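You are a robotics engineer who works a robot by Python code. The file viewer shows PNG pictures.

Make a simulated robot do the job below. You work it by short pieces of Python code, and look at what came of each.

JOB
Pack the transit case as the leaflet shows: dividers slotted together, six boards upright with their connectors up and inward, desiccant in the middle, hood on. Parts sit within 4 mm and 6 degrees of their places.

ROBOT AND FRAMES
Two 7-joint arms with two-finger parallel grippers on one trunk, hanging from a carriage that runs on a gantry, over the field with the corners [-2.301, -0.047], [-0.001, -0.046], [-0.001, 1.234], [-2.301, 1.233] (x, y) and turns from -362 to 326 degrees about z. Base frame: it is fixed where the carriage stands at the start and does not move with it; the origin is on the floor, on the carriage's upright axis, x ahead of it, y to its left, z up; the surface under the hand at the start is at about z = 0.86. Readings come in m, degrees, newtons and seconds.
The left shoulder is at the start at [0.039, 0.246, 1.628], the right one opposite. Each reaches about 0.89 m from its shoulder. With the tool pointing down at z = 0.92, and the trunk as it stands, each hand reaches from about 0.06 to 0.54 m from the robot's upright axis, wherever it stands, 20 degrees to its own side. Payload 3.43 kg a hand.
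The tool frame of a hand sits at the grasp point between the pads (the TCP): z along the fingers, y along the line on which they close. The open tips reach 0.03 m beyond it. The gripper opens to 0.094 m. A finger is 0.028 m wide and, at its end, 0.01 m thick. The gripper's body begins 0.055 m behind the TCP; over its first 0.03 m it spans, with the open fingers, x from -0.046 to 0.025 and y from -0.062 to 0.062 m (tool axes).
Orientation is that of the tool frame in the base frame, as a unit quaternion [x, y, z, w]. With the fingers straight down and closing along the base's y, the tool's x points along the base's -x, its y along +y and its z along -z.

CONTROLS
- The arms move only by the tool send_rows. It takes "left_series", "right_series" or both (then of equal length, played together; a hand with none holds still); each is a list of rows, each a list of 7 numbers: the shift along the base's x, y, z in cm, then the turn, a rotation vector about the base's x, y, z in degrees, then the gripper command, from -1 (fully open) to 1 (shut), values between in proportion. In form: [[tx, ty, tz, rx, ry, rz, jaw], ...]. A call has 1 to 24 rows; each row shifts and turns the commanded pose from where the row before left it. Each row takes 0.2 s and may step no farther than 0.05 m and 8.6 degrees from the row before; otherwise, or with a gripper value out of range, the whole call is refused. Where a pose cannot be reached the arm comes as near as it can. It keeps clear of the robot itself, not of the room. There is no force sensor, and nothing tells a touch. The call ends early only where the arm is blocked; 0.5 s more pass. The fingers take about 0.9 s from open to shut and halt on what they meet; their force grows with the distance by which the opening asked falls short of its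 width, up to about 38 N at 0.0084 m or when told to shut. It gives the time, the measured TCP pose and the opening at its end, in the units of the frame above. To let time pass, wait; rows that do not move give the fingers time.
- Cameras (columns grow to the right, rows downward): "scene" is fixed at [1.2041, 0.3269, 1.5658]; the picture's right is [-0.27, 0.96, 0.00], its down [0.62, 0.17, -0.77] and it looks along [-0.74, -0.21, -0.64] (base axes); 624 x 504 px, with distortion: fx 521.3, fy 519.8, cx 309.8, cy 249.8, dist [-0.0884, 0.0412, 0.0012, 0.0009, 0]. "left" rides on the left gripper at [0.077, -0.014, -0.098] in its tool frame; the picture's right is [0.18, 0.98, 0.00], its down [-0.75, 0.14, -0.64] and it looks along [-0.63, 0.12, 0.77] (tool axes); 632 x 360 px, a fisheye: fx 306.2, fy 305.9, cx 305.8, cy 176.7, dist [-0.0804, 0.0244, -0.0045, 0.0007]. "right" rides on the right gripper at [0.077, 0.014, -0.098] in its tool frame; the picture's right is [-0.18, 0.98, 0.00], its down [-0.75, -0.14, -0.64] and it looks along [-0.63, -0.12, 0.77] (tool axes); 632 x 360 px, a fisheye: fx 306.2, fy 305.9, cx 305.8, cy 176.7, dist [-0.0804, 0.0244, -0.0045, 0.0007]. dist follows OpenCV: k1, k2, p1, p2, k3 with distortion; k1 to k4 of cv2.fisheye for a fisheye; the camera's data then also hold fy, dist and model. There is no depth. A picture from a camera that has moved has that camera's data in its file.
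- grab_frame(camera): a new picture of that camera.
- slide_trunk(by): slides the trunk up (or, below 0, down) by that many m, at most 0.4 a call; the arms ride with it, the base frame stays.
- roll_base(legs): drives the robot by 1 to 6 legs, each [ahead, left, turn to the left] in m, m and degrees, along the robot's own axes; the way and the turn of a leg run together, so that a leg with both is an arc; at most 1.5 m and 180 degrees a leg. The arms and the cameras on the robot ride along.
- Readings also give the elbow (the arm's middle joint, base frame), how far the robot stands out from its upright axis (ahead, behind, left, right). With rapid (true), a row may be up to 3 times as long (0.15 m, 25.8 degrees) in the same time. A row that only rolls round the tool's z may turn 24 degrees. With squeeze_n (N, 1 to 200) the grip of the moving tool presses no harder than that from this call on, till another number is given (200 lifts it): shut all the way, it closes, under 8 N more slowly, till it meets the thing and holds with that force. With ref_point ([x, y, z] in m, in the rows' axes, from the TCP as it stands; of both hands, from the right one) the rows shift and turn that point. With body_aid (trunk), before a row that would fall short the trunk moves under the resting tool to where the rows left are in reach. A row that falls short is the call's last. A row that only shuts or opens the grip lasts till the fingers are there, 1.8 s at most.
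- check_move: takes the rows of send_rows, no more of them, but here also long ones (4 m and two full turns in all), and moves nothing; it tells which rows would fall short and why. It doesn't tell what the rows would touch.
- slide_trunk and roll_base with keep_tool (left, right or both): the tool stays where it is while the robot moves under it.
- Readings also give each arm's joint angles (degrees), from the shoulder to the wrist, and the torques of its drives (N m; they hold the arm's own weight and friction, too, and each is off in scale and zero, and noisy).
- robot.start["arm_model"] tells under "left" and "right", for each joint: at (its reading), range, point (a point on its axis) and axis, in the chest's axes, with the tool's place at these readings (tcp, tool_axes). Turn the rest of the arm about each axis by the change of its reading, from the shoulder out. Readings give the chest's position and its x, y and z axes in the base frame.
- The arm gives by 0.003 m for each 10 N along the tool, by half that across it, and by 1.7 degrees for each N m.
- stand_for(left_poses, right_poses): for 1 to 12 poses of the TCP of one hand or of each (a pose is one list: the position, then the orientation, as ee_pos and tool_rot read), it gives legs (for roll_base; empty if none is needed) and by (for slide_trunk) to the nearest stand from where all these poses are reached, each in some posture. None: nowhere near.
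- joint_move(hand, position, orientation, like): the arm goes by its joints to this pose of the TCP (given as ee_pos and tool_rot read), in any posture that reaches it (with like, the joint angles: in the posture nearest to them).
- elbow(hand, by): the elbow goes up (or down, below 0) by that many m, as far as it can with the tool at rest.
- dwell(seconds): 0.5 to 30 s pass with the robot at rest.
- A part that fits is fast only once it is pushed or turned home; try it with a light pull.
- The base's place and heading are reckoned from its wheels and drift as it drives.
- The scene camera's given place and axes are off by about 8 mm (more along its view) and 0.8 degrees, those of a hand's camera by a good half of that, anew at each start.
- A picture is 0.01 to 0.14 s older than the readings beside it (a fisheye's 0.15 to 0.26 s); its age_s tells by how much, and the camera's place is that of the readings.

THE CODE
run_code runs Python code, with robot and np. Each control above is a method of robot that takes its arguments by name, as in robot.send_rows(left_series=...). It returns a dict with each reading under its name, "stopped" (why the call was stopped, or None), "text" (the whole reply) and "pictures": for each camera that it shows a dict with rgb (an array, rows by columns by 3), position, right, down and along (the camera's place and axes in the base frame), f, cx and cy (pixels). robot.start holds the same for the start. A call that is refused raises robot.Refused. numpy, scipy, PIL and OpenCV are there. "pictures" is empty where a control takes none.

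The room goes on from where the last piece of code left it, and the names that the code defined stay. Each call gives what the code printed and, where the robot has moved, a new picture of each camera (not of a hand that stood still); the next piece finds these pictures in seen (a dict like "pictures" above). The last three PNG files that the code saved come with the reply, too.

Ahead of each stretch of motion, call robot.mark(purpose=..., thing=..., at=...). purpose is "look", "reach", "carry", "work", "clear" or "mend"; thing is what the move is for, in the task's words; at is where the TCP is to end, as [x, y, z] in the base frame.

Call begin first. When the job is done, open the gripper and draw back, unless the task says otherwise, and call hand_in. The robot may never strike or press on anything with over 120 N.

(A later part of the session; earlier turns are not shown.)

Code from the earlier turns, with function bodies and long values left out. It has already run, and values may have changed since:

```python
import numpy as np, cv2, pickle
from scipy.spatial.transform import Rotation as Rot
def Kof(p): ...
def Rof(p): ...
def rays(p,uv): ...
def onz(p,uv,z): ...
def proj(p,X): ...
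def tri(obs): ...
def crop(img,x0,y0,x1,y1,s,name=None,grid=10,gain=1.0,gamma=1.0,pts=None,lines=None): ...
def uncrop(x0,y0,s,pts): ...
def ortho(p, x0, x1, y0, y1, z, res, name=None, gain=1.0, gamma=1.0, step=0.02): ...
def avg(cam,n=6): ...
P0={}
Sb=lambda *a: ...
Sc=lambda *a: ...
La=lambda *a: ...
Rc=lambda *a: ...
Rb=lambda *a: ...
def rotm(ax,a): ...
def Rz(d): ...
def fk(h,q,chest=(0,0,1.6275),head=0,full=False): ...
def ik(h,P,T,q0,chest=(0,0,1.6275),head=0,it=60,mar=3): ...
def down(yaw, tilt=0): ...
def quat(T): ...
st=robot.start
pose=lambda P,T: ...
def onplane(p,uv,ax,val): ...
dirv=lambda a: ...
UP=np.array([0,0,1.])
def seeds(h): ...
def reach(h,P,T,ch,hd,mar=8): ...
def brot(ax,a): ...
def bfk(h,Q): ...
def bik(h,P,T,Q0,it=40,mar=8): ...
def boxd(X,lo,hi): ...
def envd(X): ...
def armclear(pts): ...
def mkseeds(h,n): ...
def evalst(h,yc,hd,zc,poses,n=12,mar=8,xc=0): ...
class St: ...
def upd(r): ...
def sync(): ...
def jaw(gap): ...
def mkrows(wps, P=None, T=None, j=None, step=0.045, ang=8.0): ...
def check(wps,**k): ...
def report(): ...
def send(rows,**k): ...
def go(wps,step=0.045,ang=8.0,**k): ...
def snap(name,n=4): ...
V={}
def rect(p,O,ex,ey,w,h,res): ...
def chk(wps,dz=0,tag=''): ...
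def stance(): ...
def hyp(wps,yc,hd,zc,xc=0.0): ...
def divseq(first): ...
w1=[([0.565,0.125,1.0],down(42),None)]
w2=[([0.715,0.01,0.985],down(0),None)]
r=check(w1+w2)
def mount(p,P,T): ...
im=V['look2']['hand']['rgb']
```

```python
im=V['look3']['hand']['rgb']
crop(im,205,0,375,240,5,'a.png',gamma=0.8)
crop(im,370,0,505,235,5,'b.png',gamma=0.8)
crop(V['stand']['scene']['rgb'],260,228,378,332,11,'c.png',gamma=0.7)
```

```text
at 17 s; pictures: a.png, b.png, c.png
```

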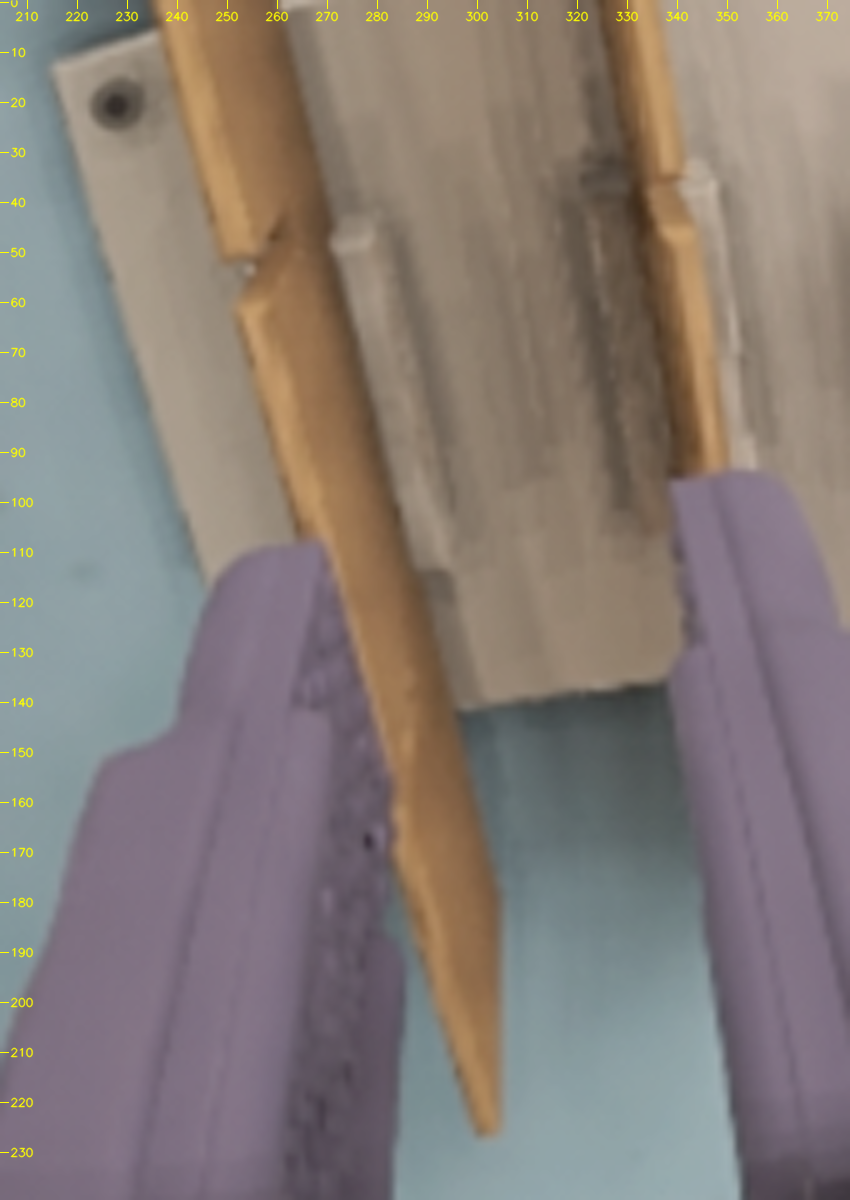

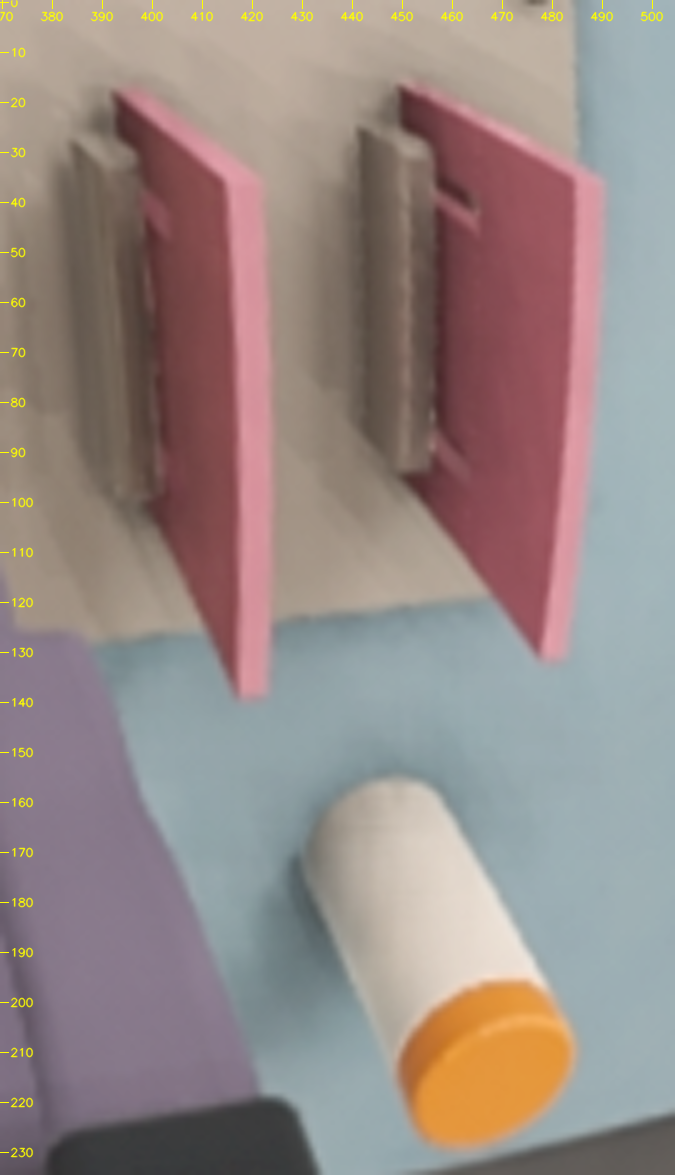

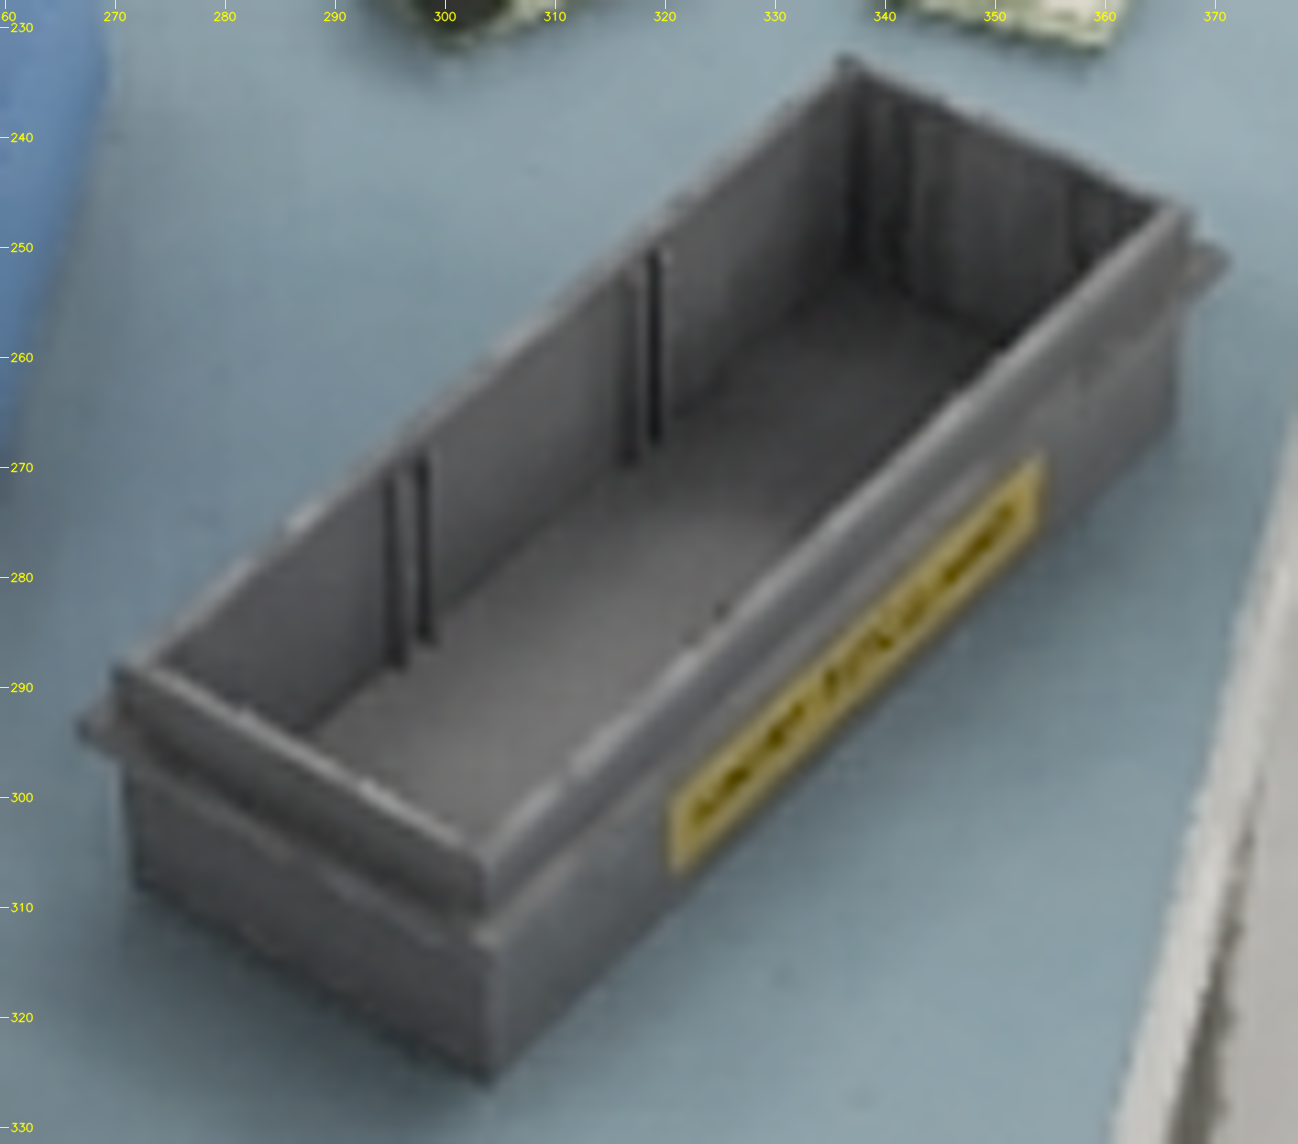

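```python
lib5 = r'''
def orth(M):
    U,_,Vt=np.linalg.svd(M); return U@Vt
MP=np.array([0.0768,0.0142,-0.0976]); MR=orth(np.array([[-0.1836,0.983,0.0],[-0.7536,-0.1407,-0.642],[-0.631,-0.118,0.7667]]))
def rv(v): 
    a=np.linalg.norm(v); return np.eye(3) if a<1e-12 else rotm(np.asarray(v)/a,a)
def toolpose(v):
    p=v['hand']; T2=orth(Rof(p).T@MR); T=orth(v['T']+T2); P2=np.array(p['position'])-T@MP
    return (v['P']+P2)/2,T
class BA:
    def __init__(s): s.x={}; s.pr={}; s.obs=[]; s.tp={}; s.fixed=set()
    def add(s,k,val,sig=None):
        s.x[k]=np.atleast_1d(np.array(val,float))
        if sig is not None: s.pr[k]=(s.x[k].copy(),np.broadcast_to(np.array(sig,float),s.x[k].shape))
    def addview(s,name):
        s.tp[name]=toolpose(V[name]); s.add('d_'+name,np.zeros(6),[0.0005]*3+[np.radians(0.1)]*3)
    def tool(s,name,x=None):
        x=s.x if x is None else x
        if name not in s.tp: s.addview(name)
        P,T=s.tp[name]; d=x.get('d_'+name,np.zeros(6)); return P+d[:3],rv(d[3:])@T
    def handcam(s,P,T,x=None,base=None):
        x=s.x if x is None else x; m=x['mount']; R=(MR@rv(m[3:]).T)@T.T
        p=dict(base or P0['right']); p.update(position=P+T@(MP+m[:3]),right=R[0],down=R[1],along=R[2]); return p
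    def cam(s,name,x=None):
        x=s.x if x is None else x
        if name.startswith('scene'):
            b=V[name[6:]]['scene'] if len(name)>5 else V['stand']['scene']
            m=x['scene']; R=orth(Rof(P0['scene']))@rv(m[3:]).T; p=dict(b); p.update(position=np.array(P0['scene']['position'])+m[:3],right=R[0],down=R[1],along=R[2]); return p
        if name=='tool': return s.handcam(np.zeros(3),np.eye(3),x)
        if name=='L0':
            m=x['L0']; R=orth(Rof(P0['left']))@rv(m[3:]).T; p=dict(P0['left']); p.update(position=np.array(p['position'])+m[:3],right=R[0],down=R[1],along=R[2]); return p
        P,T=s.tool(name,x); return s.handcam(P,T,x,V[name]['hand'])
    def pt(s,view,f,uv,sig=0.6,tag=''): s.obs.append((view,'p',f,np.array(uv,float),sig,tag))
    def ln(s,view,f,uvs,sig=0.6,tag=''): s.obs.append((view,'l',f,rays({**P0['scene' if view.startswith('scene') else 'right'],'right':[1,0,0],'down':[0,1,0],'along':[0,0,1]},uvs),sig,tag))
    def one(s,o,c,x):
        if o[1]=='p': return proj(c,o[2](x))[0]-o[3]
        A,B=o[2](x); n=Rof(c)@np.cross(A-c['position'],B-c['position']); n/=np.linalg.norm(n); return o[3]@n*c['f']
    def res(s,x,obs):
        cams={}; out=[]
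        for o in obs:
            if o[0] not in cams: cams[o[0]]=s.cam(o[0],x)
            out.append(s.one(o,cams[o[0]],x)/o[4])
        return np.concatenate(out)
    def solve(s,keys=None,obs=None,it=8,verbose=True):
        obs=s.obs if obs is None else obs
        for o in obs: s.cam(o[0])
        keys=[k for k in (keys or s.x) if k not in s.fixed]
        class Tr(dict):
            def __getitem__(d,k): d.used.add(k); return dict.__getitem__(d,k)
            def get(d,k,df=None): d.used.add(k); return dict.get(d,k,df)
        dep=[];cdep={}
        for o in obs:
            if o[0] not in cdep: t=Tr(s.x); t.used=set(); s.cam(o[0],t); cdep[o[0]]=t.used
            t=Tr(s.x); t.used=set(); o[2](t); dep.append(t.used|cdep[o[0]])
        sz=[2 if o[1]=='p' else len(o[3]) for o in obs]; off=np.r_[0,np.cumsum(sz)]
        sub={k:[i for i in range(len(obs)) if k in dep[i]] for k in keys}
        keys=[k for k in keys if sub[k]]
        idx=np.r_[0,np.cumsum([len(s.x[k]) for k in keys])]
        for _ in range(it):
            r=s.res(s.x,obs); J=np.zeros((len(r),idx[-1])); Hp=np.zeros(idx[-1]); gp=np.zeros(idx[-1])
            for a,k in enumerate(keys):
                ob=[obs[i] for i in sub[k]]; rows=np.concatenate([np.arange(off[i],off[i+1]) for i in sub[k]])
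                for j in range(len(s.x[k])):
                    x=dict(s.x); x[k]=s.x[k].copy(); x[k][j]+=1e-6
                    J[rows,idx[a]+j]=(s.res(x,ob)-r[rows])/1e-6
                if k in s.pr:
                    Hp[idx[a]:idx[a+1]]=1/s.pr[k][1]**2; gp[idx[a]:idx[a+1]]=(s.x[k]-s.pr[k][0])/s.pr[k][1]**2
            w=1/np.sqrt(1+(r/2)**2); Hh=J.T@(J*w[:,None])+np.diag(Hp+1e-2)
            dx=-np.linalg.solve(Hh,J.T@(w*r)+gp)
            for a,k in enumerate(keys): s.x[k]=s.x[k]+dx[idx[a]:idx[a+1]]
            if np.abs(dx).max()<2e-6: break
        sd=np.sqrt(np.diag(np.linalg.inv(Hh))); s.sd={k:sd[idx[a]:idx[a+1]] for a,k in enumerate(keys)}
        r=s.res(s.x,obs)
        if verbose:
            print('rms',np.sqrt(np.mean(r**2)),'n',len(r))
            for i,o in enumerate(obs):
                e=r[off[i]:off[i+1]]
                if np.sqrt(np.mean(e**2))>2.2: print('  out',o[0],o[5],np.round(o[3],1) if o[1]=='p' else '',np.round(e*o[4],1) if o[1]=='p' else np.round(np.mean(e)*o[4],2))
    def show(s,keys=None):
        for k in (keys or s.sd): print(k,np.round(s.x[k]*1000,1),'+-',np.round(s.sd[k]*1000,1) if k in s.sd else '')
'''
open('lib5.py','w').write(lib5); exec(lib5)
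V['R0']={'P':np.array(st['right_ee_pos']),'T':Rot.from_quat(st['right_tool_rot']).as_matrix(),'hand':P0['right'],'scene':P0['scene']}
B=BA()
B.add('mount',np.zeros(6),[0.004]*3+[np.radians(0.6)]*3); B.add('scene',np.zeros(6),[0.012]*3+[np.radians(1.0)]*3); B.add('L0',np.zeros(6),[0.007]*3+[np.radians(0.8)]*3)
for n in ('look1','look2','look3','R0'): B.addview(n)
B.add('d_R0',np.zeros(6),[0.008,0.008,0.001,0.002,0.002,0.015])
B.add('zT',0.858,0.01); B.add('case',[0.47,0.148,np.radians(-22)])
for k,val,sg in [('cL',0.106,.01),('cW',0.04,.01),('cH',0.05,.01),('ct',0.003,.001),('cf',0.003,.001),('fl',0.005,.003),('fz',0.038,.01),('eb',0.019,.01),('sa',0.034,.01),('rs',0.004,.002),('rz',0.044,.005),('rp',0.0015,.001),
                 ('pz',0.004,.002),('lL',0.101,.01),('lH',0.052,.01),('dt',0.003,.001),('sw',0.002,.002),('sd',0.026,.01),('xL',0.036,.01),('xH',0.052,.01),('xt',0.003,.001),
                 ('fw',0.012,.003),('ftz',0.030,.001),('gap0',0.0,.001)]: B.add(k,val,sg)
def Cpt(x,a,b,z,key='case'):
    c=x[key]; cs,sn=np.cos(c[2]),np.sin(c[2]); return np.array([c[0]+a*cs-b*sn,c[1]+a*sn+b*cs,x['zT'][0]+z])
g=lambda x,k:x[k][0]
def c_out(i,j,key='case'): return lambda x:Cpt(x,i*g(x,'cL'),j*g(x,'cW'),g(x,'cH'),key)
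def c_in(i,j,key='case'): return lambda x:Cpt(x,i*(g(x,'cL')-g(x,'ct')),j*(g(x,'cW')-g(x,'ct')),g(x,'cH'),key)
def c_floor(i,j,key='case'): return lambda x:Cpt(x,i*(g(x,'cL')-g(x,'ct')),j*(g(x,'cW')-g(x,'ct')),g(x,'cf'),key)
def c_bot(i,j,key='case'): return lambda x:Cpt(x,i*g(x,'cL'),j*g(x,'cW'),0,key)
def c_fl(i,j,key='case'): return lambda x:Cpt(x,i*(g(x,'cL')+g(x,'fl')),j*(g(x,'cW')+g(x,'fl')),g(x,'fz'),key)
def rib_e(i,j,k,key='case'): return lambda x:Cpt(x,i*(g(x,'cL')-g(x,'ct')-g(x,'rp')),j*g(x,'eb')+k*g(x,'rs'),g(x,'rz'),key)
def rib_s(j,i,k,key='case'): return lambda x:Cpt(x,i*g(x,'sa')+k*g(x,'rs'),j*(g(x,'cW')-g(x,'ct')-g(x,'rp')),g(x,'rz'),key)
for k,y in (('L1',-0.012),('L2',0.033),('C1',0.078),('C2',0.123)): B.add(k,[0.722,y,0,0],[0.02,0.02,0.05,0.08])
def Dp(x,k,u,w,h):
    d=x[k]; return np.array([d[0],d[1],g(x,'zT')+g(x,'pz')])+rotm((0,0,1),d[2])@rotm((1,0,0),d[3])@np.array([u,w,h])
def d_(k,i,top,w=0): 
    a,b,t=(('lL','lH','dt') if k[0]=='L' else ('xL','xH','xt'))
    return lambda x:Dp(x,k,i*g(x,a),w*g(x,t)/2,top*g(x,b))
def sl(k,i,top,w=0,e=0): return lambda x:Dp(x,k,i*g(x,'sa')+e*g(x,'sw'),w*g(x,'dt')/2,g(x,'lH')-(0 if top else g(x,'sd')))
def fr_(k,init=None):
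    if k not in B.x: B.add(k,init)
    return lambda x:x[k]
def P_(view,cr,L,sig=0.6):
    for f,uv in L: B.pt(view,f,uncrop(*cr,uv)[0],sig,str(uv))
snf=fr_('snf',[0.672,0.145,0.863]); sff=fr_('sff',[0.775,0.145,0.863]); snb=fr_('snb',[0.672,-0.04,0.863]); pnf=fr_('pnf',[0.662,0.155,0.862]); pff=fr_('pff',[0.785,0.155,0.862]); pnb=fr_('pnb',[0.662,-0.05,0.862]); des=fr_('des',[0.84,0.12,0.92]); hta=fr_('hta',[0.57,-0.057,0.912]); htb=fr_('htb',[0.558,0.029,0.912]); lfc=fr_('lfc',[0.62,-0.124,0.86])
P_('look1',(115,0,8),[(c_out(1,1),(383,988)),(c_out(1,-1),(105,243)),(c_in(1,1),(412,935)),(c_in(1,-1),(160,268)),(c_floor(1,1),(575,725)),(c_fl(1,-1),(103,185)),
  (rib_e(1,-1,-1),(221,350)),(rib_e(1,-1,1),(248,432)),(rib_e(1,1,-1),(370,748)),(rib_e(1,1,1),(396,826)),(rib_s(1,1,1),(1046,755)),(rib_s(1,1,-1),(1146,733)),(rib_s(-1,1,1),(836,38))])
P_('look1',(300,0,8),[(c_out(-1,1),(1243,621)),(c_in(-1,1),(1212,575)),(c_floor(-1,1),(1010,400)),(rib_s(1,-1,1),(394,613)),(rib_s(1,-1,-1),(496,602)),(rib_e(-1,1,-1),(1172,370)),(rib_e(-1,1,1),(1172,455))])
P_('look2',(225,0,7),[(c_out(1,1),(628,803)),(c_out(1,-1),(118,163)),(c_in(1,1),(662,730)),(c_in(1,-1),(190,172)),(c_fl(1,-1),(63,148)),(c_floor(1,1),(645,548)),
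  (rib_e(1,-1,-1),(282,240)),(rib_e(1,-1,1),(342,303)),(rib_e(1,1,-1),(562,572)),(rib_e(1,1,1),(614,635)),(rib_s(1,1,1),(1217,370)),(rib_s(1,1,-1),(1294,333))])
P_('scene',(260,228,11),[(c_out(1,-1),(112,667)),(c_out(1,1),(488,862)),(c_out(-1,1),(1188,208)),(c_out(-1,-1),(846,55)),(c_bot(1,1),(491,1085)),(c_bot(1,-1),(132,888)),(c_bot(-1,1),(1178,425)),(c_fl(1,-1),(75,725)),(c_fl(-1,1),(1230,258)),(c_fl(1,1),(488,940))],0.45)
P_('L0',(0,0,5),[(c_out(1,-1),(454,441)),(c_out(1,1),(650,541)),(c_fl(1,1),(681,546)),(lfc,(197,541)),(hta,(190,497)),(htb,(340,466)),(d_('L1',-1,1),(279,644)),(d_('L2',-1,1),(368,652)),(d_('L1',-1,0),(366,555)),(d_('L2',-1,0),(453,560)),(d_('C1',-1,1),(500,835)),(d_('C1',-1,0),(584,735))])
P_('look1',(0,0,5),[(d_('L2',-1,1),(235,293)),(d_('L2',-1,0),(426,186)),(d_('L2',1,1),(35,853)),(d_('L2',1,0,1),(152,720)),(sl('L2',-1,1),(128,540)),(sl('L2',-1,0,1),(216,470)),(sl('L2',1,1),(65,727)),(sl('L2',1,0,1),(138,655)),
  (d_('L1',-1,0),(311,38)),(sl('L1',-1,0,1),(108,325)),(d_('L1',1,0,1),(63,610)),(d_('C1',-1,0),(406,548)),(d_('C1',-1,1),(245,688)),(d_('C1',1,1),(177,850)),(d_('C2',-1,0),(537,693)),(d_('C2',-1,1),(402,845)),(d_('C2',1,1),(308,986)),(snf,(652,720)),(sff,(467,920)),(pnf,(705,722)),(pff,(480,951)),(des,(246,1113))],0.7)
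P_('look2',(70,35,6),[(d_('L1',-1,1),(130,212)),(d_('L1',-1,0),(345,62)),(d_('L1',1,1),(81,1151)),(d_('L1',1,0,1),(196,945)),(sl('L1',-1,1),(80,620)),(sl('L1',-1,0,1),(180,517)),(sl('L1',1,1),(70,935)),(sl('L1',1,0,1),(141,838)),
  (d_('L2',-1,1),(412,345)),(d_('L2',-1,0),(598,173)),(d_('L2',1,1),(268,1249)),(d_('L2',1,0,1),(373,1040)),(sl('L2',-1,1),(328,748)),(sl('L2',-1,0,1),(408,648)),(sl('L2',1,1),(285,1047)),(sl('L2',1,0,1),(355,932)),(d_('C1',-1,0),(715,655)),(d_('C1',-1,1),(585,885)),(d_('C1',1,1),(505,1160))])
P_('look3',(205,0,5),[(snb,(117,104)),(pnb,(52,66)),(sl('L1',-1,1,0,-1),(237,259)),(sl('L1',-1,1,0,1),(252,305)),(d_('L1',1,1),(488,1136)),(d_('L1',1,0,1),(502,900)),(sl('L2',-1,1,0,-1),(670,178)),(sl('L2',-1,1,0,1),(680,230))])
P_('look3',(370,0,5),[(d_('C1',-1,1,-1),(226,182)),(d_('C1',-1,1,1),(261,179)),(d_('C1',1,1,-1),(236,700)),(d_('C1',1,1,1),(268,698)),(d_('C1',-1,0,-1),(112,91)),(d_('C2',-1,1,-1),(575,180)),(d_('C2',-1,1,1),(605,180)),(d_('C2',1,1,-1),(540,660)),(d_('C2',1,1,1),(567,660)),(d_('C2',-1,0,-1),(400,85)),(des,(494,1081))])
P_('scene',(145,290,7),[(d_('L1',-1,1),(455,77)),(d_('L2',-1,1),(622,108)),(d_('L1',1,1),(86,720)),(d_('L2',1,1),(283,767)),(d_('L1',1,0),(133,872)),(d_('L2',1,0),(323,915)),(d_('C1',-1,1),(690,338)),(d_('C2',-1,1),(872,376)),(d_('C1',1,1),(586,566)),(d_('C2',1,1),(779,609)),(d_('C1',1,0),(622,712)),(d_('C2',1,0),(808,757)),(snf,(1014,497)),(sff,(882,852)),(pnf,(1058,484)),(pff,(910,895)),(des,(664,928)),(lfc,(120,155))],0.45)
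P_('scene',(190,200,7),[(hta,(75,568)),(htb,(394,595))],0.45)
P_('R0',(340,0,5),[(snb,(220,387)),(snf,(708,356)),(pnb,(187,361)),(pnf,(726,328)),(d_('L1',-1,1),(338,296)),(d_('L1',-1,0),(283,243)),(d_('L1',1,1),(341,853)),(d_('L2',-1,1),(484,288)),(d_('L2',-1,0),(417,234)),(d_('C1',-1,1),(604,480)),(d_('C2',-1,1),(722,472)),(c_out(1,1),(780,158)),(hta,(172,137)),(htb,(461,75))])
P_('R0',(100,0,5),[(lfc,(1141,272))])
def ft(i,j,gap): return lambda x:np.array([i*g(x,'fw'),j*(gap/2+g(x,'gap0')),g(x,'ftz')])
B.add('rail',[0.025,0.05,-0.055],[0.002,0.01,0.002]); B.add('rs1',[0.025,0.045,-0.065],[0.002,0.01,0.01]); B.add('rs2',[0.025,0.03,-0.065],[0.002,0.01,0.01])
sy=lambda k,j:(lambda x:x[k]*[1,j,1])
P_('tool',(90,70,3),[(ft(1,-1,.0939),(333,158)),(ft(-1,-1,.0939),(392,296)),(ft(1,1,.0939),(968,55)),(ft(-1,1,.0939),(970,207)),(sy('rail',-1),(61,584)),(sy('rail',1),(1291,450)),(sy('rs1',-1),(86,676)),(sy('rs1',1),(1252,570)),(sy('rs2',-1),(273,691)),(sy('rs2',1),(987,638))],0.5)
P_('tool',(115,0,8),[(ft(1,-1,.0282),(1239,864))],0.4); P_('tool',(300,0,8),[(ft(1,1,.0282),(313,770))],0.4)
B.solve(it=15); B.show()
```

```text
rms 0.7498801531331611 n 322
  out look2 (628, 803) [314.3 114.3] [ 2.9 -1.7]
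mount [-7.5 -3.5 10.2 -1.8 -2.6 -5. ] +- [0.5 0.2 1.  1.3 2.5 1.8]
scene [-10.   -1.4  -6.   -8.9   6.6  -7.3] +- [3.  3.2 3.6 4.1 3.4 2.5]
L0 [ 6.8 -3.6 -6.1  9.7  2.7  4.4] +- [2.8 2.5 3.6 5.9 6.7 4.7]
d_look1 [ 0.7  0.6  0.7  0.  -0.4 -0.8] +- [0.4 0.4 0.4 1.6 1.4 1.2]
d_look2 [-0.5  0.3 -0.2 -0.9 -1.6  4.3] +- [0.3 0.3 0.4 1.5 1.4 1.3]
d_look3 [-0.2 -0.8 -0.6 -1.4  0.8 -0.8] +- [0.5 0.4 0.4 1.6 1.6 1.5]
d_R0 [-0.2 -0.1  0.3  0.3 -0.  -3.6] +- [1.4 1.2 0.9 1.9 1.9 3.5]
zT [860.8] +- [1.5]
case [ 471.1  148.8 -387.9] +- [0.4 0.5 2.2]
cL [104.1] +- [0.4]
cW [38.2] +- [0.2]
cH [50.5] +- [0.7]
ct [4.4] +- [0.2]
cf [3.1] +- [0.8]
fl [5.1] +- [0.2]
fz [39.8] +- [0.8]
eb [20.] +- [0.2]
sa [33.9] +- [0.2]
rs [4.1] +- [0.1]
rz [47.7] +- [0.8]
rp [1.6] +- [0.2]
pz [6.6] +- [0.7]
lL [98.5] +- [0.4]
lH [55.1] +- [0.4]
dt [2.9] +- [0.6]
sw [2.8] +- [0.2]
sd [26.9] +- [0.4]
xL [33.1] +- [0.2]
xH [55.5] +- [0.4]
xt [4.1] +- [0.3]
fw [13.6] +- [0.1]
ftz [29.2] +- [0.9]
gap0 [0.8] +- [0.2]
L1 [718.8 -13.6   4.3  -6.1] +- [0.8 0.6 2.8 7.1]
L2 [718.6  31.3   7.1  -1.2] +- [0.8 0.6 2.9 6.9]
C1 [718.7  75.7   8.2  44.6] +- [0.8 0.6 4.8 6.5]
C2 [718.4 120.8   7.7  48.6] +- [0.9 0.7 5.9 8.1]
snf [667.8 143.8 866.7] +- [1.  0.7 1.6]
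sff [769.3 144.1 866.3] +- [1.3 0.8 1.6]
snb [668.5 -37.6 865.4] +- [0.9 0.8 2.4]
pnf [659.1 152.3 864.3] +- [1.  0.7 1.6]
pff [777.4 152.8 865.1] +- [1.3 0.9 1.7]
pnb [660.4 -46.8 860.5] +- [0.8 0.8 2.4]
des [832.8 123.2 924.5] +- [1.3 0.8 1.4]
hta [571.6 -54.1 916.4] +- [0.9 0.8 1.6]
htb [558.8  29.7 916. ] +- [0.8 0.7 1.5]
lfc [ 618.8 -119.1  865.1] +- [1.  1.  1.8]
rail [ 22.9  47.9 -55. ] +- [0.7 0.7 1. ]
rs1 [ 23.8  39.7 -64. ] +- [0.7 0.6 1. ]
rs2 [ 24.3  21.5 -64.2] +- [0.7 0.3 1. ]
at 17 s; pictures: none, as the robot has not moved
```

```python
lib6 = r'''
from scipy.ndimage import map_coordinates, gaussian_filter1d
def edge(p,A,Bq,t0=0.05,t1=0.95,rng_=2.0,sp=4.0,pol=0,minc=4,ch='lum',mask=None):
    im=p['rgb'].astype(float); h,w=im.shape[:2]
    I=im@[.299,.587,.114] if ch=='lum' else im@np.array(ch,float)
    ts=np.linspace(t0,t1,400); uv=proj(p,A+ts[:,None]*(Bq-A)); d=np.r_[0,np.cumsum(np.linalg.norm(np.diff(uv,axis=0),axis=1))]
    out=[]; o=np.arange(-rng_-1.5,rng_+1.51,0.1)
    for sd in np.arange(0,d[-1],sp):
        i=min(max(np.searchsorted(d,sd),1),398); c=uv[i]; t=uv[i+1]-uv[i-1]; t/=np.linalg.norm(t); n=np.array([-t[1],t[0]])
        if not(3<c[0]<w-4 and 3<c[1]<h-4): continue
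        if p['model']=='fisheye' and np.hypot(c[0]-p['cx'],c[1]-p['cy'])>308: continue
        if mask is not None and mask[int(round(c[1])),int(round(c[0]))]: continue
        X=c+o[:,None,None]*n+np.linspace(-sp/2,sp/2,5)[None,:,None]*t
        pr=map_coordinates(I,[X[...,1],X[...,0]],order=1).mean(1); gr=gaussian_filter1d(pr,5,order=1)*10
        gg=np.abs(gr) if pol==0 else gr*pol
        m=np.abs(o)<=rng_+1e-6; k=np.argmax(np.where(m,gg,-1e9))
        if gg[k]<minc or abs(o[k])>rng_-0.05: continue
        out.append(c+o[k]*n)
    return np.array(out)
def fmask(p,dil=4):
    im=p['rgb'].astype(float); r,g_,b=im[...,0],im[...,1],im[...,2]
    m=((b-g_>7)&(r-g_>4)&(r-b<12)).astype(np.uint8); m=cv2.morphologyEx(m,cv2.MORPH_OPEN,np.ones((3,3),np.uint8))
    if p['model']=='fisheye':
        cv2.fillPoly(m,[np.array([[85,360],[106,262],[185,240],[380,215],[530,195],[560,360]])],1)
    return cv2.dilate(m,np.ones((2*dil+1,2*dil+1),np.uint8))>0
def addedges(B,view,EL,sig=0.5,rng_=2.0,sp=5.0,grp='E'):
    B.obs=[o for o in B.obs if not(o[0]==view and o[5].startswith(grp+':'))]
    c=B.cam(view); mk=fmask(c); allp=[]
    for e in EL:
        nm,fa,fb=e[:3]; kw=dict(rng_=rng_,sp=sp); kw.update(e[3] if len(e)>3 else {})
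        pts=edge(c,fa(B.x),fb(B.x),mask=mk,**kw)
        if len(pts)>=2:
            B.ln(view,(lambda fa,fb:lambda x:(fa(x),fb(x)))(fa,fb),pts,sig*np.sqrt(max(1,len(pts)/6)),grp+':'+nm); allp+=list(pts)
    return allp
def seg(c,A,Bq,n=20): return proj(c,A+np.linspace(0,1,n)[:,None]*(Bq-A))
def estat(B,view=None):
    for o in B.obs:
        if o[1]=='l' and (view is None or o[0]==view):
            e=B.one(o,B.cam(o[0]),B.x); print(o[0],o[5],len(e),'mean %.2f sd %.2f'%(e.mean(),e.std()))
'''
open('lib6.py','w').write(lib6); exec(lib6)
B.pr['mount']=(np.zeros(6),np.array([0.008,0.005,0.008]+[np.radians(0.6)]*3))
B.add('tedge',[0.25,0.0]); B.add('eH',0.05,0.003)
te=lambda X:(lambda x:np.array([X,x['tedge'][0]+x['tedge'][1]*(X-0.5),g(x,'zT')]))
print(onz(B.cam('look1'),[(345+3,126),(370,110.5),(420,81),(460,66),(570,16.5)],0.8608))
def e_out(i,j,key='case'): return lambda x:Cpt(x,i*g(x,'cL'),j*g(x,'cW'),g(x,'eH'),key)
def e_in(i,j,key='case'): return lambda x:Cpt(x,i*(g(x,'cL')-g(x,'ct')),j*(g(x,'cW')-g(x,'ct')),g(x,'eH'),key)
def wire(view,key='case'):
    c=B.cam(view); L=[]
    for f in (c_out,c_in):
        q=[f(1,1,key),f(1,-1,key),f(-1,-1,key),f(-1,1,key)]
        L+=[seg(c,q[i](B.x),q[(i+1)%4](B.x)) for i in range(4)]
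    return L
def dwire(view,k):
    c=B.cam(view); L=[]
    for w in (-1,1):
        q=[d_(k,-1,0,w),d_(k,-1,1,w),d_(k,1,1,w),d_(k,1,0,w)]
        L+=[seg(c,q[i](B.x),q[(i+1)%4](B.x)) for i in range(4)]
    return L
for nm,f,box,sc in (('look1','a.png',(0,0,480,240),3),('look2','b.png',(60,0,540,250),3),('look3','c.png',(200,0,570,240),4)):
    crop(V[nm]['hand']['rgb'],*box,sc,f,grid=20,gamma=0.8,lines=wire(nm)+sum([dwire(nm,k) for k in ('L1','L2','C1','C2')],[]))
```

```text
[[0.4824 0.2506 0.8608]
 [0.4586 0.2467 0.8608]
 [0.4071 0.2424 0.8608]
 [0.3663 0.2458 0.8608]
 [0.2093 0.2445 0.8608]]
at 17 s; pictures: a.png, b.png, c.png
```

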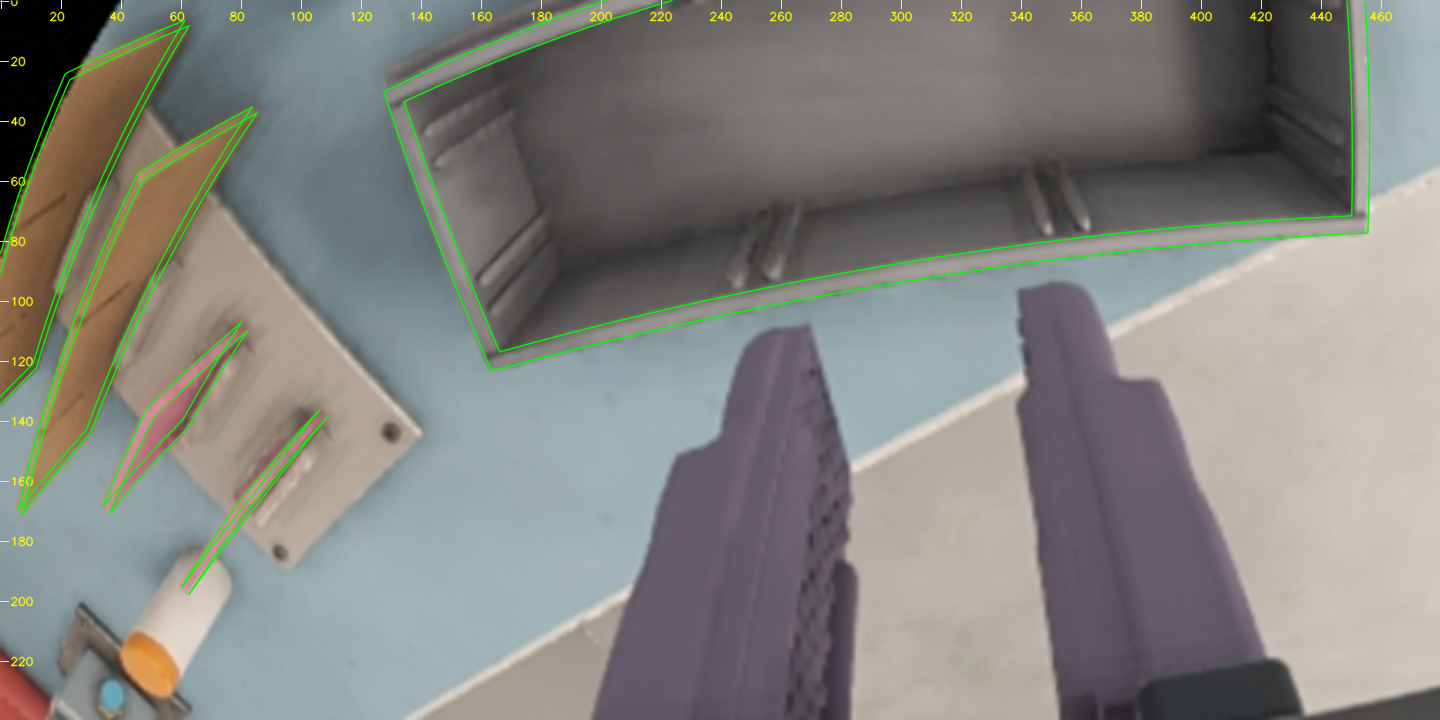

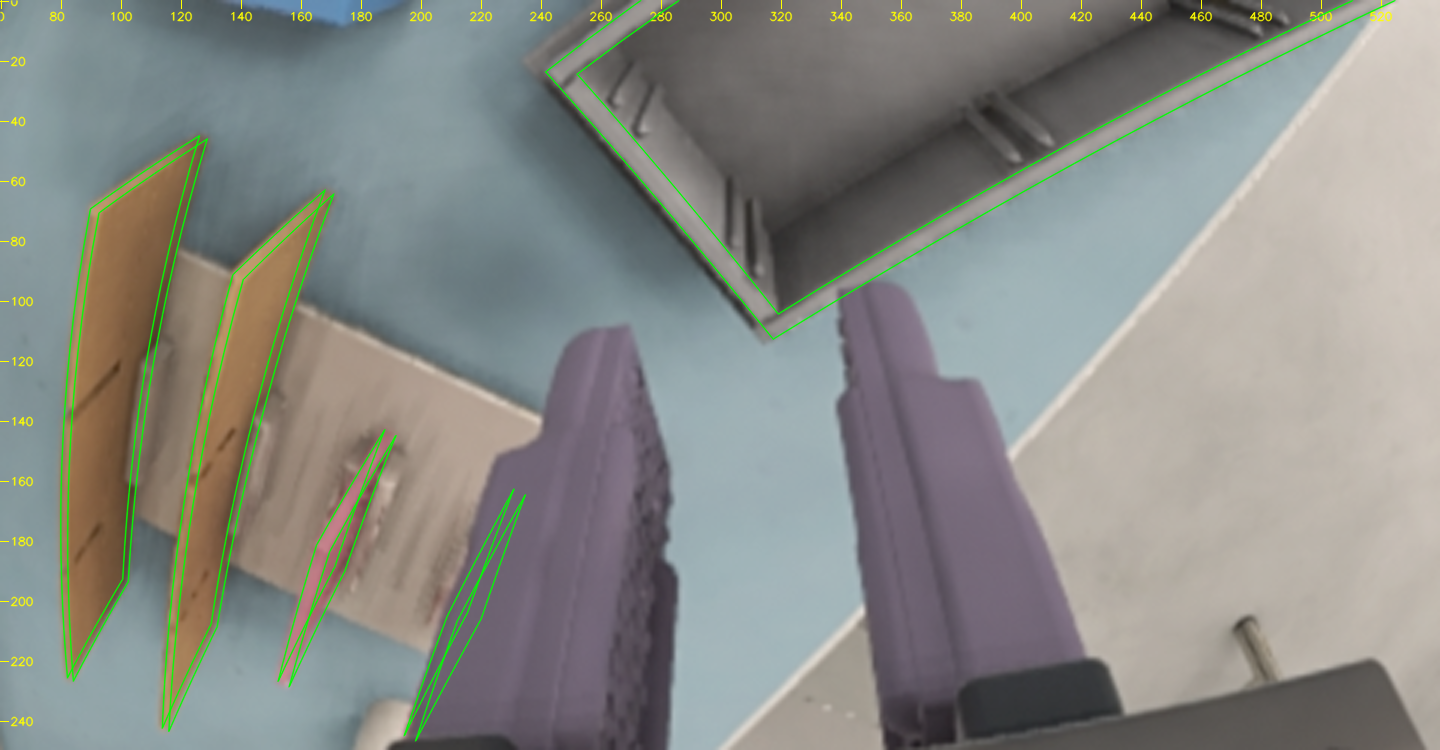

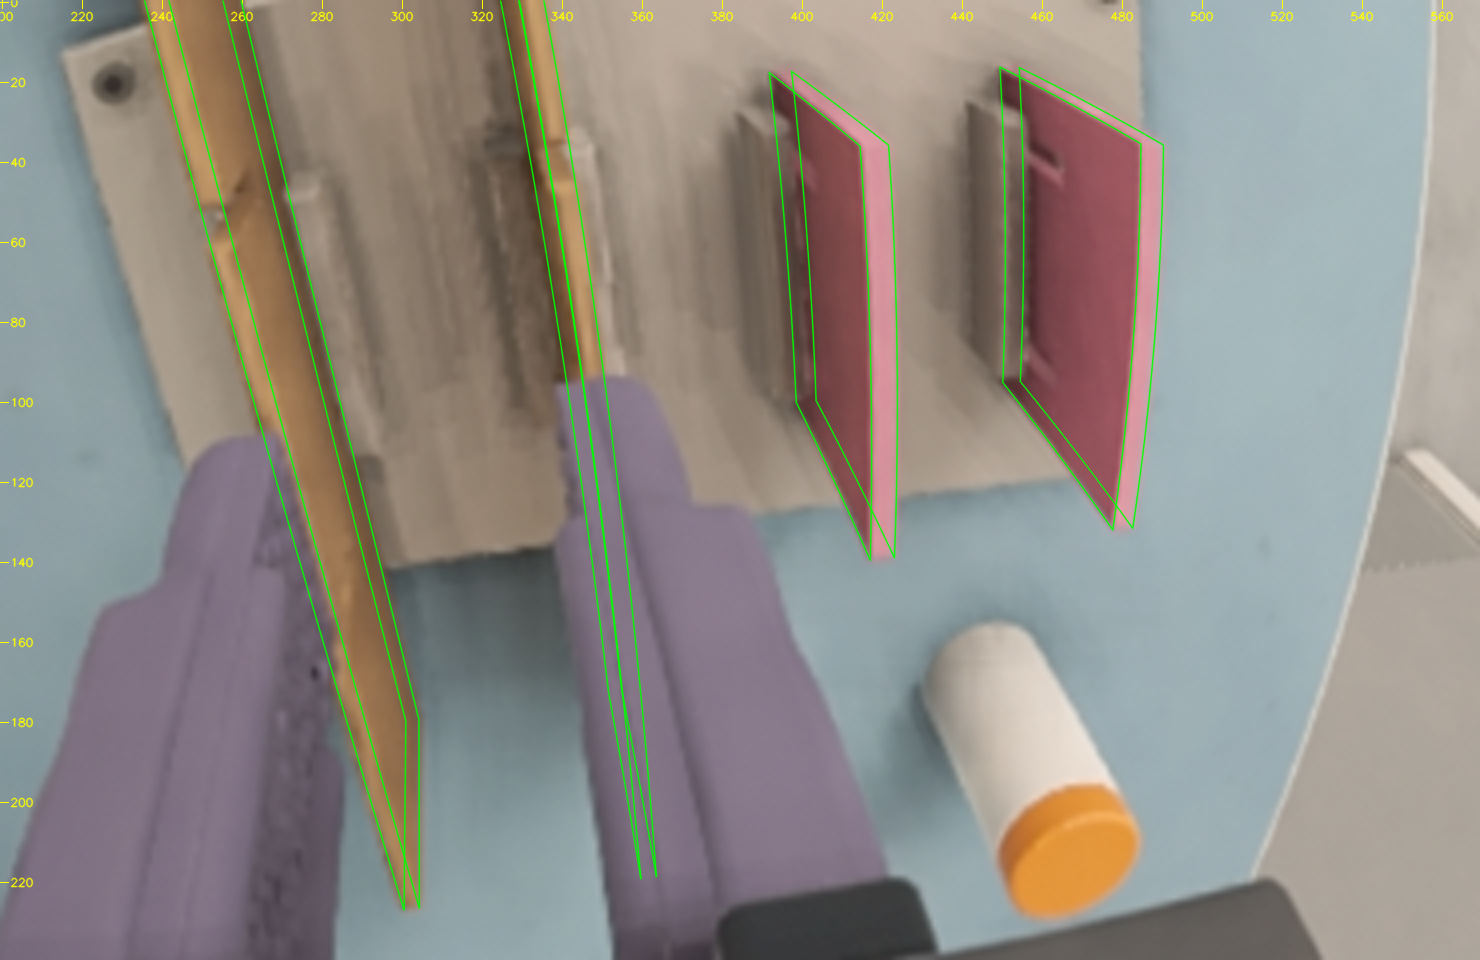

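```python
B.obs=[(o[0],o[1],c_fl(1,1),*o[3:]) if (o[0]=='look2' and o[5]=='(628, 803)') else o for o in B.obs]
B.x['tedge'][:]=[0.2455,0.004]; B.add('dt',0.004,0.0003); B.add('xt',0.004,0.0003)
RB={'ch':[0.7,0,-0.7]}
def sil(k,w,view):  # camera on side w of the plate
    return [(k+'top',d_(k,-1,1,-w),d_(k,1,1,-w),RB),(k+'far',d_(k,1,0,w),d_(k,1,1,w),{**RB,'t0':.15,'t1':.85}),(k+'near',d_(k,-1,0,-w),d_(k,-1,1,-w),{**RB,'t0':.15,'t1':.85})]
def botE(k,w): return [(k+'b1',d_(k,-1,0,w),d_(k,1,0,w),{**RB,'t0':.03,'t1':.3}),(k+'b2',d_(k,-1,0,w),d_(k,1,0,w),{**RB,'t0':.72,'t1':.97})]
EL={
'look1':[('fo',c_out(1,1),c_out(-1,1),{**RB,'t1':.82}),('fi',c_in(1,1),c_in(-1,1)),('bi',c_in(1,-1),c_in(-1,-1)),('bo',c_out(1,-1),c_out(-1,-1)),('faro',e_out(1,1),e_out(1,-1),{'t0':.12,'t1':.88,**RB}),('no',e_out(-1,1),e_out(-1,-1),{'t0':.2,**RB}),('ni',e_in(-1,1),e_in(-1,-1)),
   ('te1',te(0.18),te(0.38),RB),('te2',te(0.54),te(0.75),RB)]+sil('L2',1,0)+botE('L2',1)+botE('L1',1)+sil('C1',1,0),
'look2':[('fi',c_in(1,1),c_in(-1,1)),('fo',c_out(1,1),c_out(-1,1),{**RB,'t0':.2}),('bi',c_in(1,-1),c_in(-1,-1)),('faro',e_out(1,1),e_out(1,-1),{'t0':.12,'t1':.88}),('te1',te(0.42),te(0.62),RB),('te2',te(0.72),te(0.82),RB)]+sil('L1',1,0)+botE('L1',1)+sil('L2',1,0)+botE('L2',1)+sil('C1',1,0)[:1],
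'look3':[('te1',te(0.66),te(0.78),RB),('te2',te(0.86),te(1.0),RB),('L1top',d_('L1',-1,1,-1),d_('L1',1,1,-1),RB),('L1b',d_('L1',-1,0,1),d_('L1',1,0,1),{**RB,'t0':.8}),('L1far',d_('L1',1,0,1),d_('L1',1,1,1),RB),('L2top',d_('L2',-1,1,1),d_('L2',1,1,1),RB)]
   +[e for k in ('C1','C2') for e in ((k+'top',d_(k,-1,1,1),d_(k,1,1,1),RB),(k+'topi',d_(k,-1,1,-1),d_(k,1,1,-1)),(k+'far',d_(k,1,0,-1),d_(k,1,1,-1),RB),(k+'near',d_(k,-1,0,1),d_(k,-1,1,1),RB))],
'R0':[('te1',te(0.54),te(0.95),RB)],
'scene':[('te1',te(0.06),te(0.95),RB)],
}
for it in range(2):
    pts={vw:addedges(B,vw,E,rng_=2.5 if it==0 else 1.6) for vw,E in EL.items()}
    B.solve(it=6,verbose=it==1)
B.show(); estat(B)
```

```text
rms 0.4885037801865845 n 1116
mount [-7.8 -3.8 10.7 -3.2 -1.  -6.3] +- [0.4 0.2 1.  1.1 1.8 1.7]
scene [-11.1  -1.4  -5.1  -7.4   4.7  -5.9] +- [2.9 3.  3.4 3.8 3.1 2.2]
L0 [ 7.  -3.8 -6.  11.2  4.   4.9] +- [2.7 2.5 3.6 5.9 6.7 4.6]
d_look1 [ 0.7  0.8  0.7 -2.1 -0.4 -1.5] +- [0.4 0.4 0.3 1.4 1.2 1.1]
d_look2 [-0.7 -0.   0.2  1.9 -1.4  5.8] +- [0.3 0.3 0.3 1.3 1.3 1.1]
d_look3 [-0.1 -0.7 -0.8 -1.1  0.6 -1.7] +- [0.4 0.4 0.4 1.4 1.5 1.2]
d_R0 [ 0.3 -0.2  0.  -0.7 -0.1 -4.2] +- [1.3 1.  0.9 1.7 1.9 3.1]
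zT [858.9] +- [1.4]
case [ 471.1  148.7 -386.4] +- [0.4 0.5 1.9]
cL [104.1] +- [0.4]
cW [38.5] +- [0.2]
cH [51.6] +- [0.5]
ct [4.2] +- [0.1]
cf [3.1] +- [0.7]
fl [5.] +- [0.2]
fz [40.9] +- [0.7]
eb [20.] +- [0.2]
sa [33.8] +- [0.2]
rs [4.1] +- [0.1]
rz [49.2] +- [0.7]
rp [2.1] +- [0.2]
pz [7.3] +- [0.5]
lL [98.6] +- [0.3]
lH [55.1] +- [0.3]
dt [3.7] +- [0.1]
sw [2.8] +- [0.2]
sd [26.7] +- [0.4]
xL [33.1] +- [0.2]
xH [56.2] +- [0.4]
xt [4.1] +- [0.1]
fw [13.6] +- [0.1]
ftz [29.6] +- [0.9]
gap0 [0.7] +- [0.2]
L1 [718.9 -13.4   3.8  -4.8] +- [0.8 0.5 2.1 3.9]
L2 [718.7  31.2   5.3  -3.2] +- [0.8 0.5 2.1 3.3]
C1 [718.7  76.    6.   48. ] +- [0.8 0.5 2.9 4. ]
C2 [718.4 121.1   5.6  54.7] +- [0.8 0.6 4.1 6.1]
snf [667.7 143.8 865.7] +- [0.9 0.7 1.5]
sff [769.2 144.2 865.2] +- [1.2 0.8 1.6]
snb [668.7 -37.5 864.1] +- [0.8 0.8 2.4]
pnf [659.1 152.4 863.3] +- [0.9 0.7 1.5]
pff [777.2 153.  864. ] +- [1.2 0.8 1.6]
pnb [660.6 -46.7 859.2] +- [0.8 0.8 2.4]
des [832.8 123.4 923.7] +- [1.3 0.7 1.4]
hta [571.9 -54.2 915.3] +- [0.9 0.8 1.6]
htb [559.   29.7 915. ] +- [0.8 0.7 1.5]
lfc [ 619.1 -119.2  863.7] +- [1.  0.9 1.8]
rail [ 23.   47.4 -54.7] +- [0.7 0.7 1. ]
rs1 [ 24.1  39.2 -63.7] +- [0.7 0.6 1. ]
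rs2 [ 24.7  21.2 -64. ] +- [0.7 0.3 1. ]
tedge [245.1   4.4] +- [0.8 2. ]
eH [52.3] +- [0.6]
look1 E:fo 47 mean 0.23 sd 0.13
look1 E:fi 53 mean -0.06 sd 0.59
look1 E:bi 14 mean 0.25 sd 0.14
look1 E:bo 11 mean -0.67 sd 0.19
look1 E:faro 16 mean -0.02 sd 0.11
look1 E:no 11 mean -0.65 sd 0.09
look1 E:ni 13 mean 0.54 sd 0.07
look1 E:te1 24 mean -0.04 sd 0.07
look1 E:te2 10 mean -0.11 sd 0.05
look1 E:L2top 22 mean -0.11 sd 0.11
look1 E:L2far 5 mean -0.01 sd 0.04
look1 E:L2near 7 mean 0.09 sd 0.04
look1 E:L2b1 9 mean -0.12 sd 0.32
look1 E:L2b2 4 mean 0.09 sd 0.15
look1 E:L1b1 6 mean -0.33 sd 0.10
look1 E:L1b2 3 mean -0.15 sd 0.06
look1 E:C1top 7 mean 0.16 sd 0.06
look1 E:C1far 5 mean 0.15 sd 0.05
look1 E:C1near 7 mean 0.01 sd 0.07
look2 E:fi 38 mean 0.33 sd 0.40
look2 E:fo 33 mean -0.11 sd 0.11
look2 E:bi 4 mean 0.03 sd 0.20
look2 E:faro 19 mean -0.14 sd 0.19
look2 E:te1 33 mean 0.21 sd 0.08
look2 E:L1top 29 mean -0.21 sd 0.12
look2 E:L1far 6 mean 0.16 sd 0.05
look2 E:L1near 7 mean 0.21 sd 0.09
look2 E:L1b1 8 mean 0.08 sd 0.32
look2 E:L1b2 4 mean 0.20 sd 0.05
look2 E:L2top 28 mean -0.24 sd 0.27
look2 E:L2far 6 mean 0.14 sd 0.04
look2 E:L2near 6 mean 0.21 sd 0.14
look2 E:L2b1 11 mean -0.13 sd 0.18
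look2 E:L2b2 5 mean 0.18 sd 0.20
look2 E:C1top 9 mean 0.21 sd 0.07
look3 E:te1 21 mean 0.07 sd 0.07
look3 E:te2 3 mean 0.01 sd 0.00
look3 E:L1top 27 mean -0.00 sd 0.30
look3 E:L1b 6 mean -0.04 sd 0.07
look3 E:L1far 8 mean -0.01 sd 0.00
look3 E:L2top 17 mean 0.19 sd 0.21
look3 E:C1top 19 mean -0.01 sd 0.10
look3 E:C1topi 19 mean -0.08 sd 0.11
look3 E:C1far 5 mean -0.10 sd 0.10
look3 E:C1near 6 mean -0.10 sd 0.11
look3 E:C2top 18 mean 0.09 sd 0.05
look3 E:C2topi 18 mean -0.01 sd 0.06
look3 E:C2far 6 mean 0.01 sd 0.12
look3 E:C2near 8 mean -0.07 sd 0.09
R0 E:te1 29 mean -0.12 sd 0.13
scene E:te1 64 mean -0.15 sd 0.12
at 17 s; pictures: none, as the robot has not moved
```

```python
def addview(s,name):
    s.tp[name]=toolpose(V[name]); s.add('d_'+name,np.zeros(6),[0.0008]*3+list(np.radians([0.15,0.15,0.25])))
BA.addview=addview
for n in ('look1','look2','look3'): B.pr['d_'+n]=(np.zeros(6),np.array([0.0008]*3+list(np.radians([0.15,0.15,0.25]))))
B.solve(it=4); B.show(['mount','zT','case','cH','cL','cW','ct','lL','lH','pz','L1','L2','C1','C2','ftz','d_look1','d_look2','d_look3'])
top=Dp(B.x,'L1',0,0,g(B.x,'lH')); print(top)
Pg=top+UP*(0.030-0.009); Tg=down(np.degrees(B.x['L1'][2]))
robot.mark(purpose='reach',thing='long divider',at=list(map(float,Pg)))
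go([(Pg+UP*0.018,Tg,jaw(0.022),0.02),(Pg+UP*0.003,None,None,0.015),(Pg,None,None)])
v=snap('L1pre')
crop(v['hand']['rgb'],180,0,520,250,4,'a.png',grid=20,gamma=0.8,lines=sum([dwire('L1pre',k) for k in ('L1','L2','C1')],[]))
```

```text
rms 0.48001112449557937 n 1116
mount [-7.7 -3.6 10.5 -3.  -1.3 -4.4] +- [0.4 0.3 1.  1.3 2.1 2. ]
zT [859.1] +- [1.6]
case [ 470.9  148.8 -386.7] +- [0.6 0.7 2.6]
cH [51.6] +- [0.6]
cL [104.2] +- [0.5]
cW [38.5] +- [0.2]
ct [4.2] +- [0.1]
lL [98.6] +- [0.4]
lH [55.2] +- [0.4]
pz [7.3] +- [0.6]
L1 [718.9 -13.5   3.4  -5.4] +- [1.  0.7 2.8 4. ]
L2 [718.7  31.2   5.3  -3. ] +- [1.  0.7 2.7 3.4]
C1 [718.7  75.9   5.5  47.9] +- [1.  0.7 3.4 4.1]
C2 [718.4 121.1   5.1  54.6] +- [1.  0.7 4.4 6.1]
ftz [29.6] +- [0.9]
d_look1 [ 0.7  1.   0.7 -3.1  0.4  0.2] +- [0.6 0.6 0.5 1.8 1.6 2.2]
d_look2 [-0.7 -0.1  0.3  2.8 -1.8  8. ] +- [0.5 0.5 0.5 1.7 1.7 2.2]
d_look3 [ 0.  -0.8 -1.  -0.6  0.7 -0.7] +- [0.7 0.6 0.5 1.8 2.  2.4]
[ 0.7188 -0.0132  0.9215]
t 17.7 stopped None P [ 0.7186 -0.0135  0.944 ] err mm [-0.2 -0.3  1.5] deg [-0.    0.11 -0.19] gap 0.0221 q [-10.7  27.8  85.7  40.7 -30.7 -64.7  16.7] elbow [0.4118, 0.0472, 1.3015] tau [-4.92, 16.59, 2.39, 6.7, -0.27, -0.07, 0.02]
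at 18 s; pictures: scene, right, a.png
```

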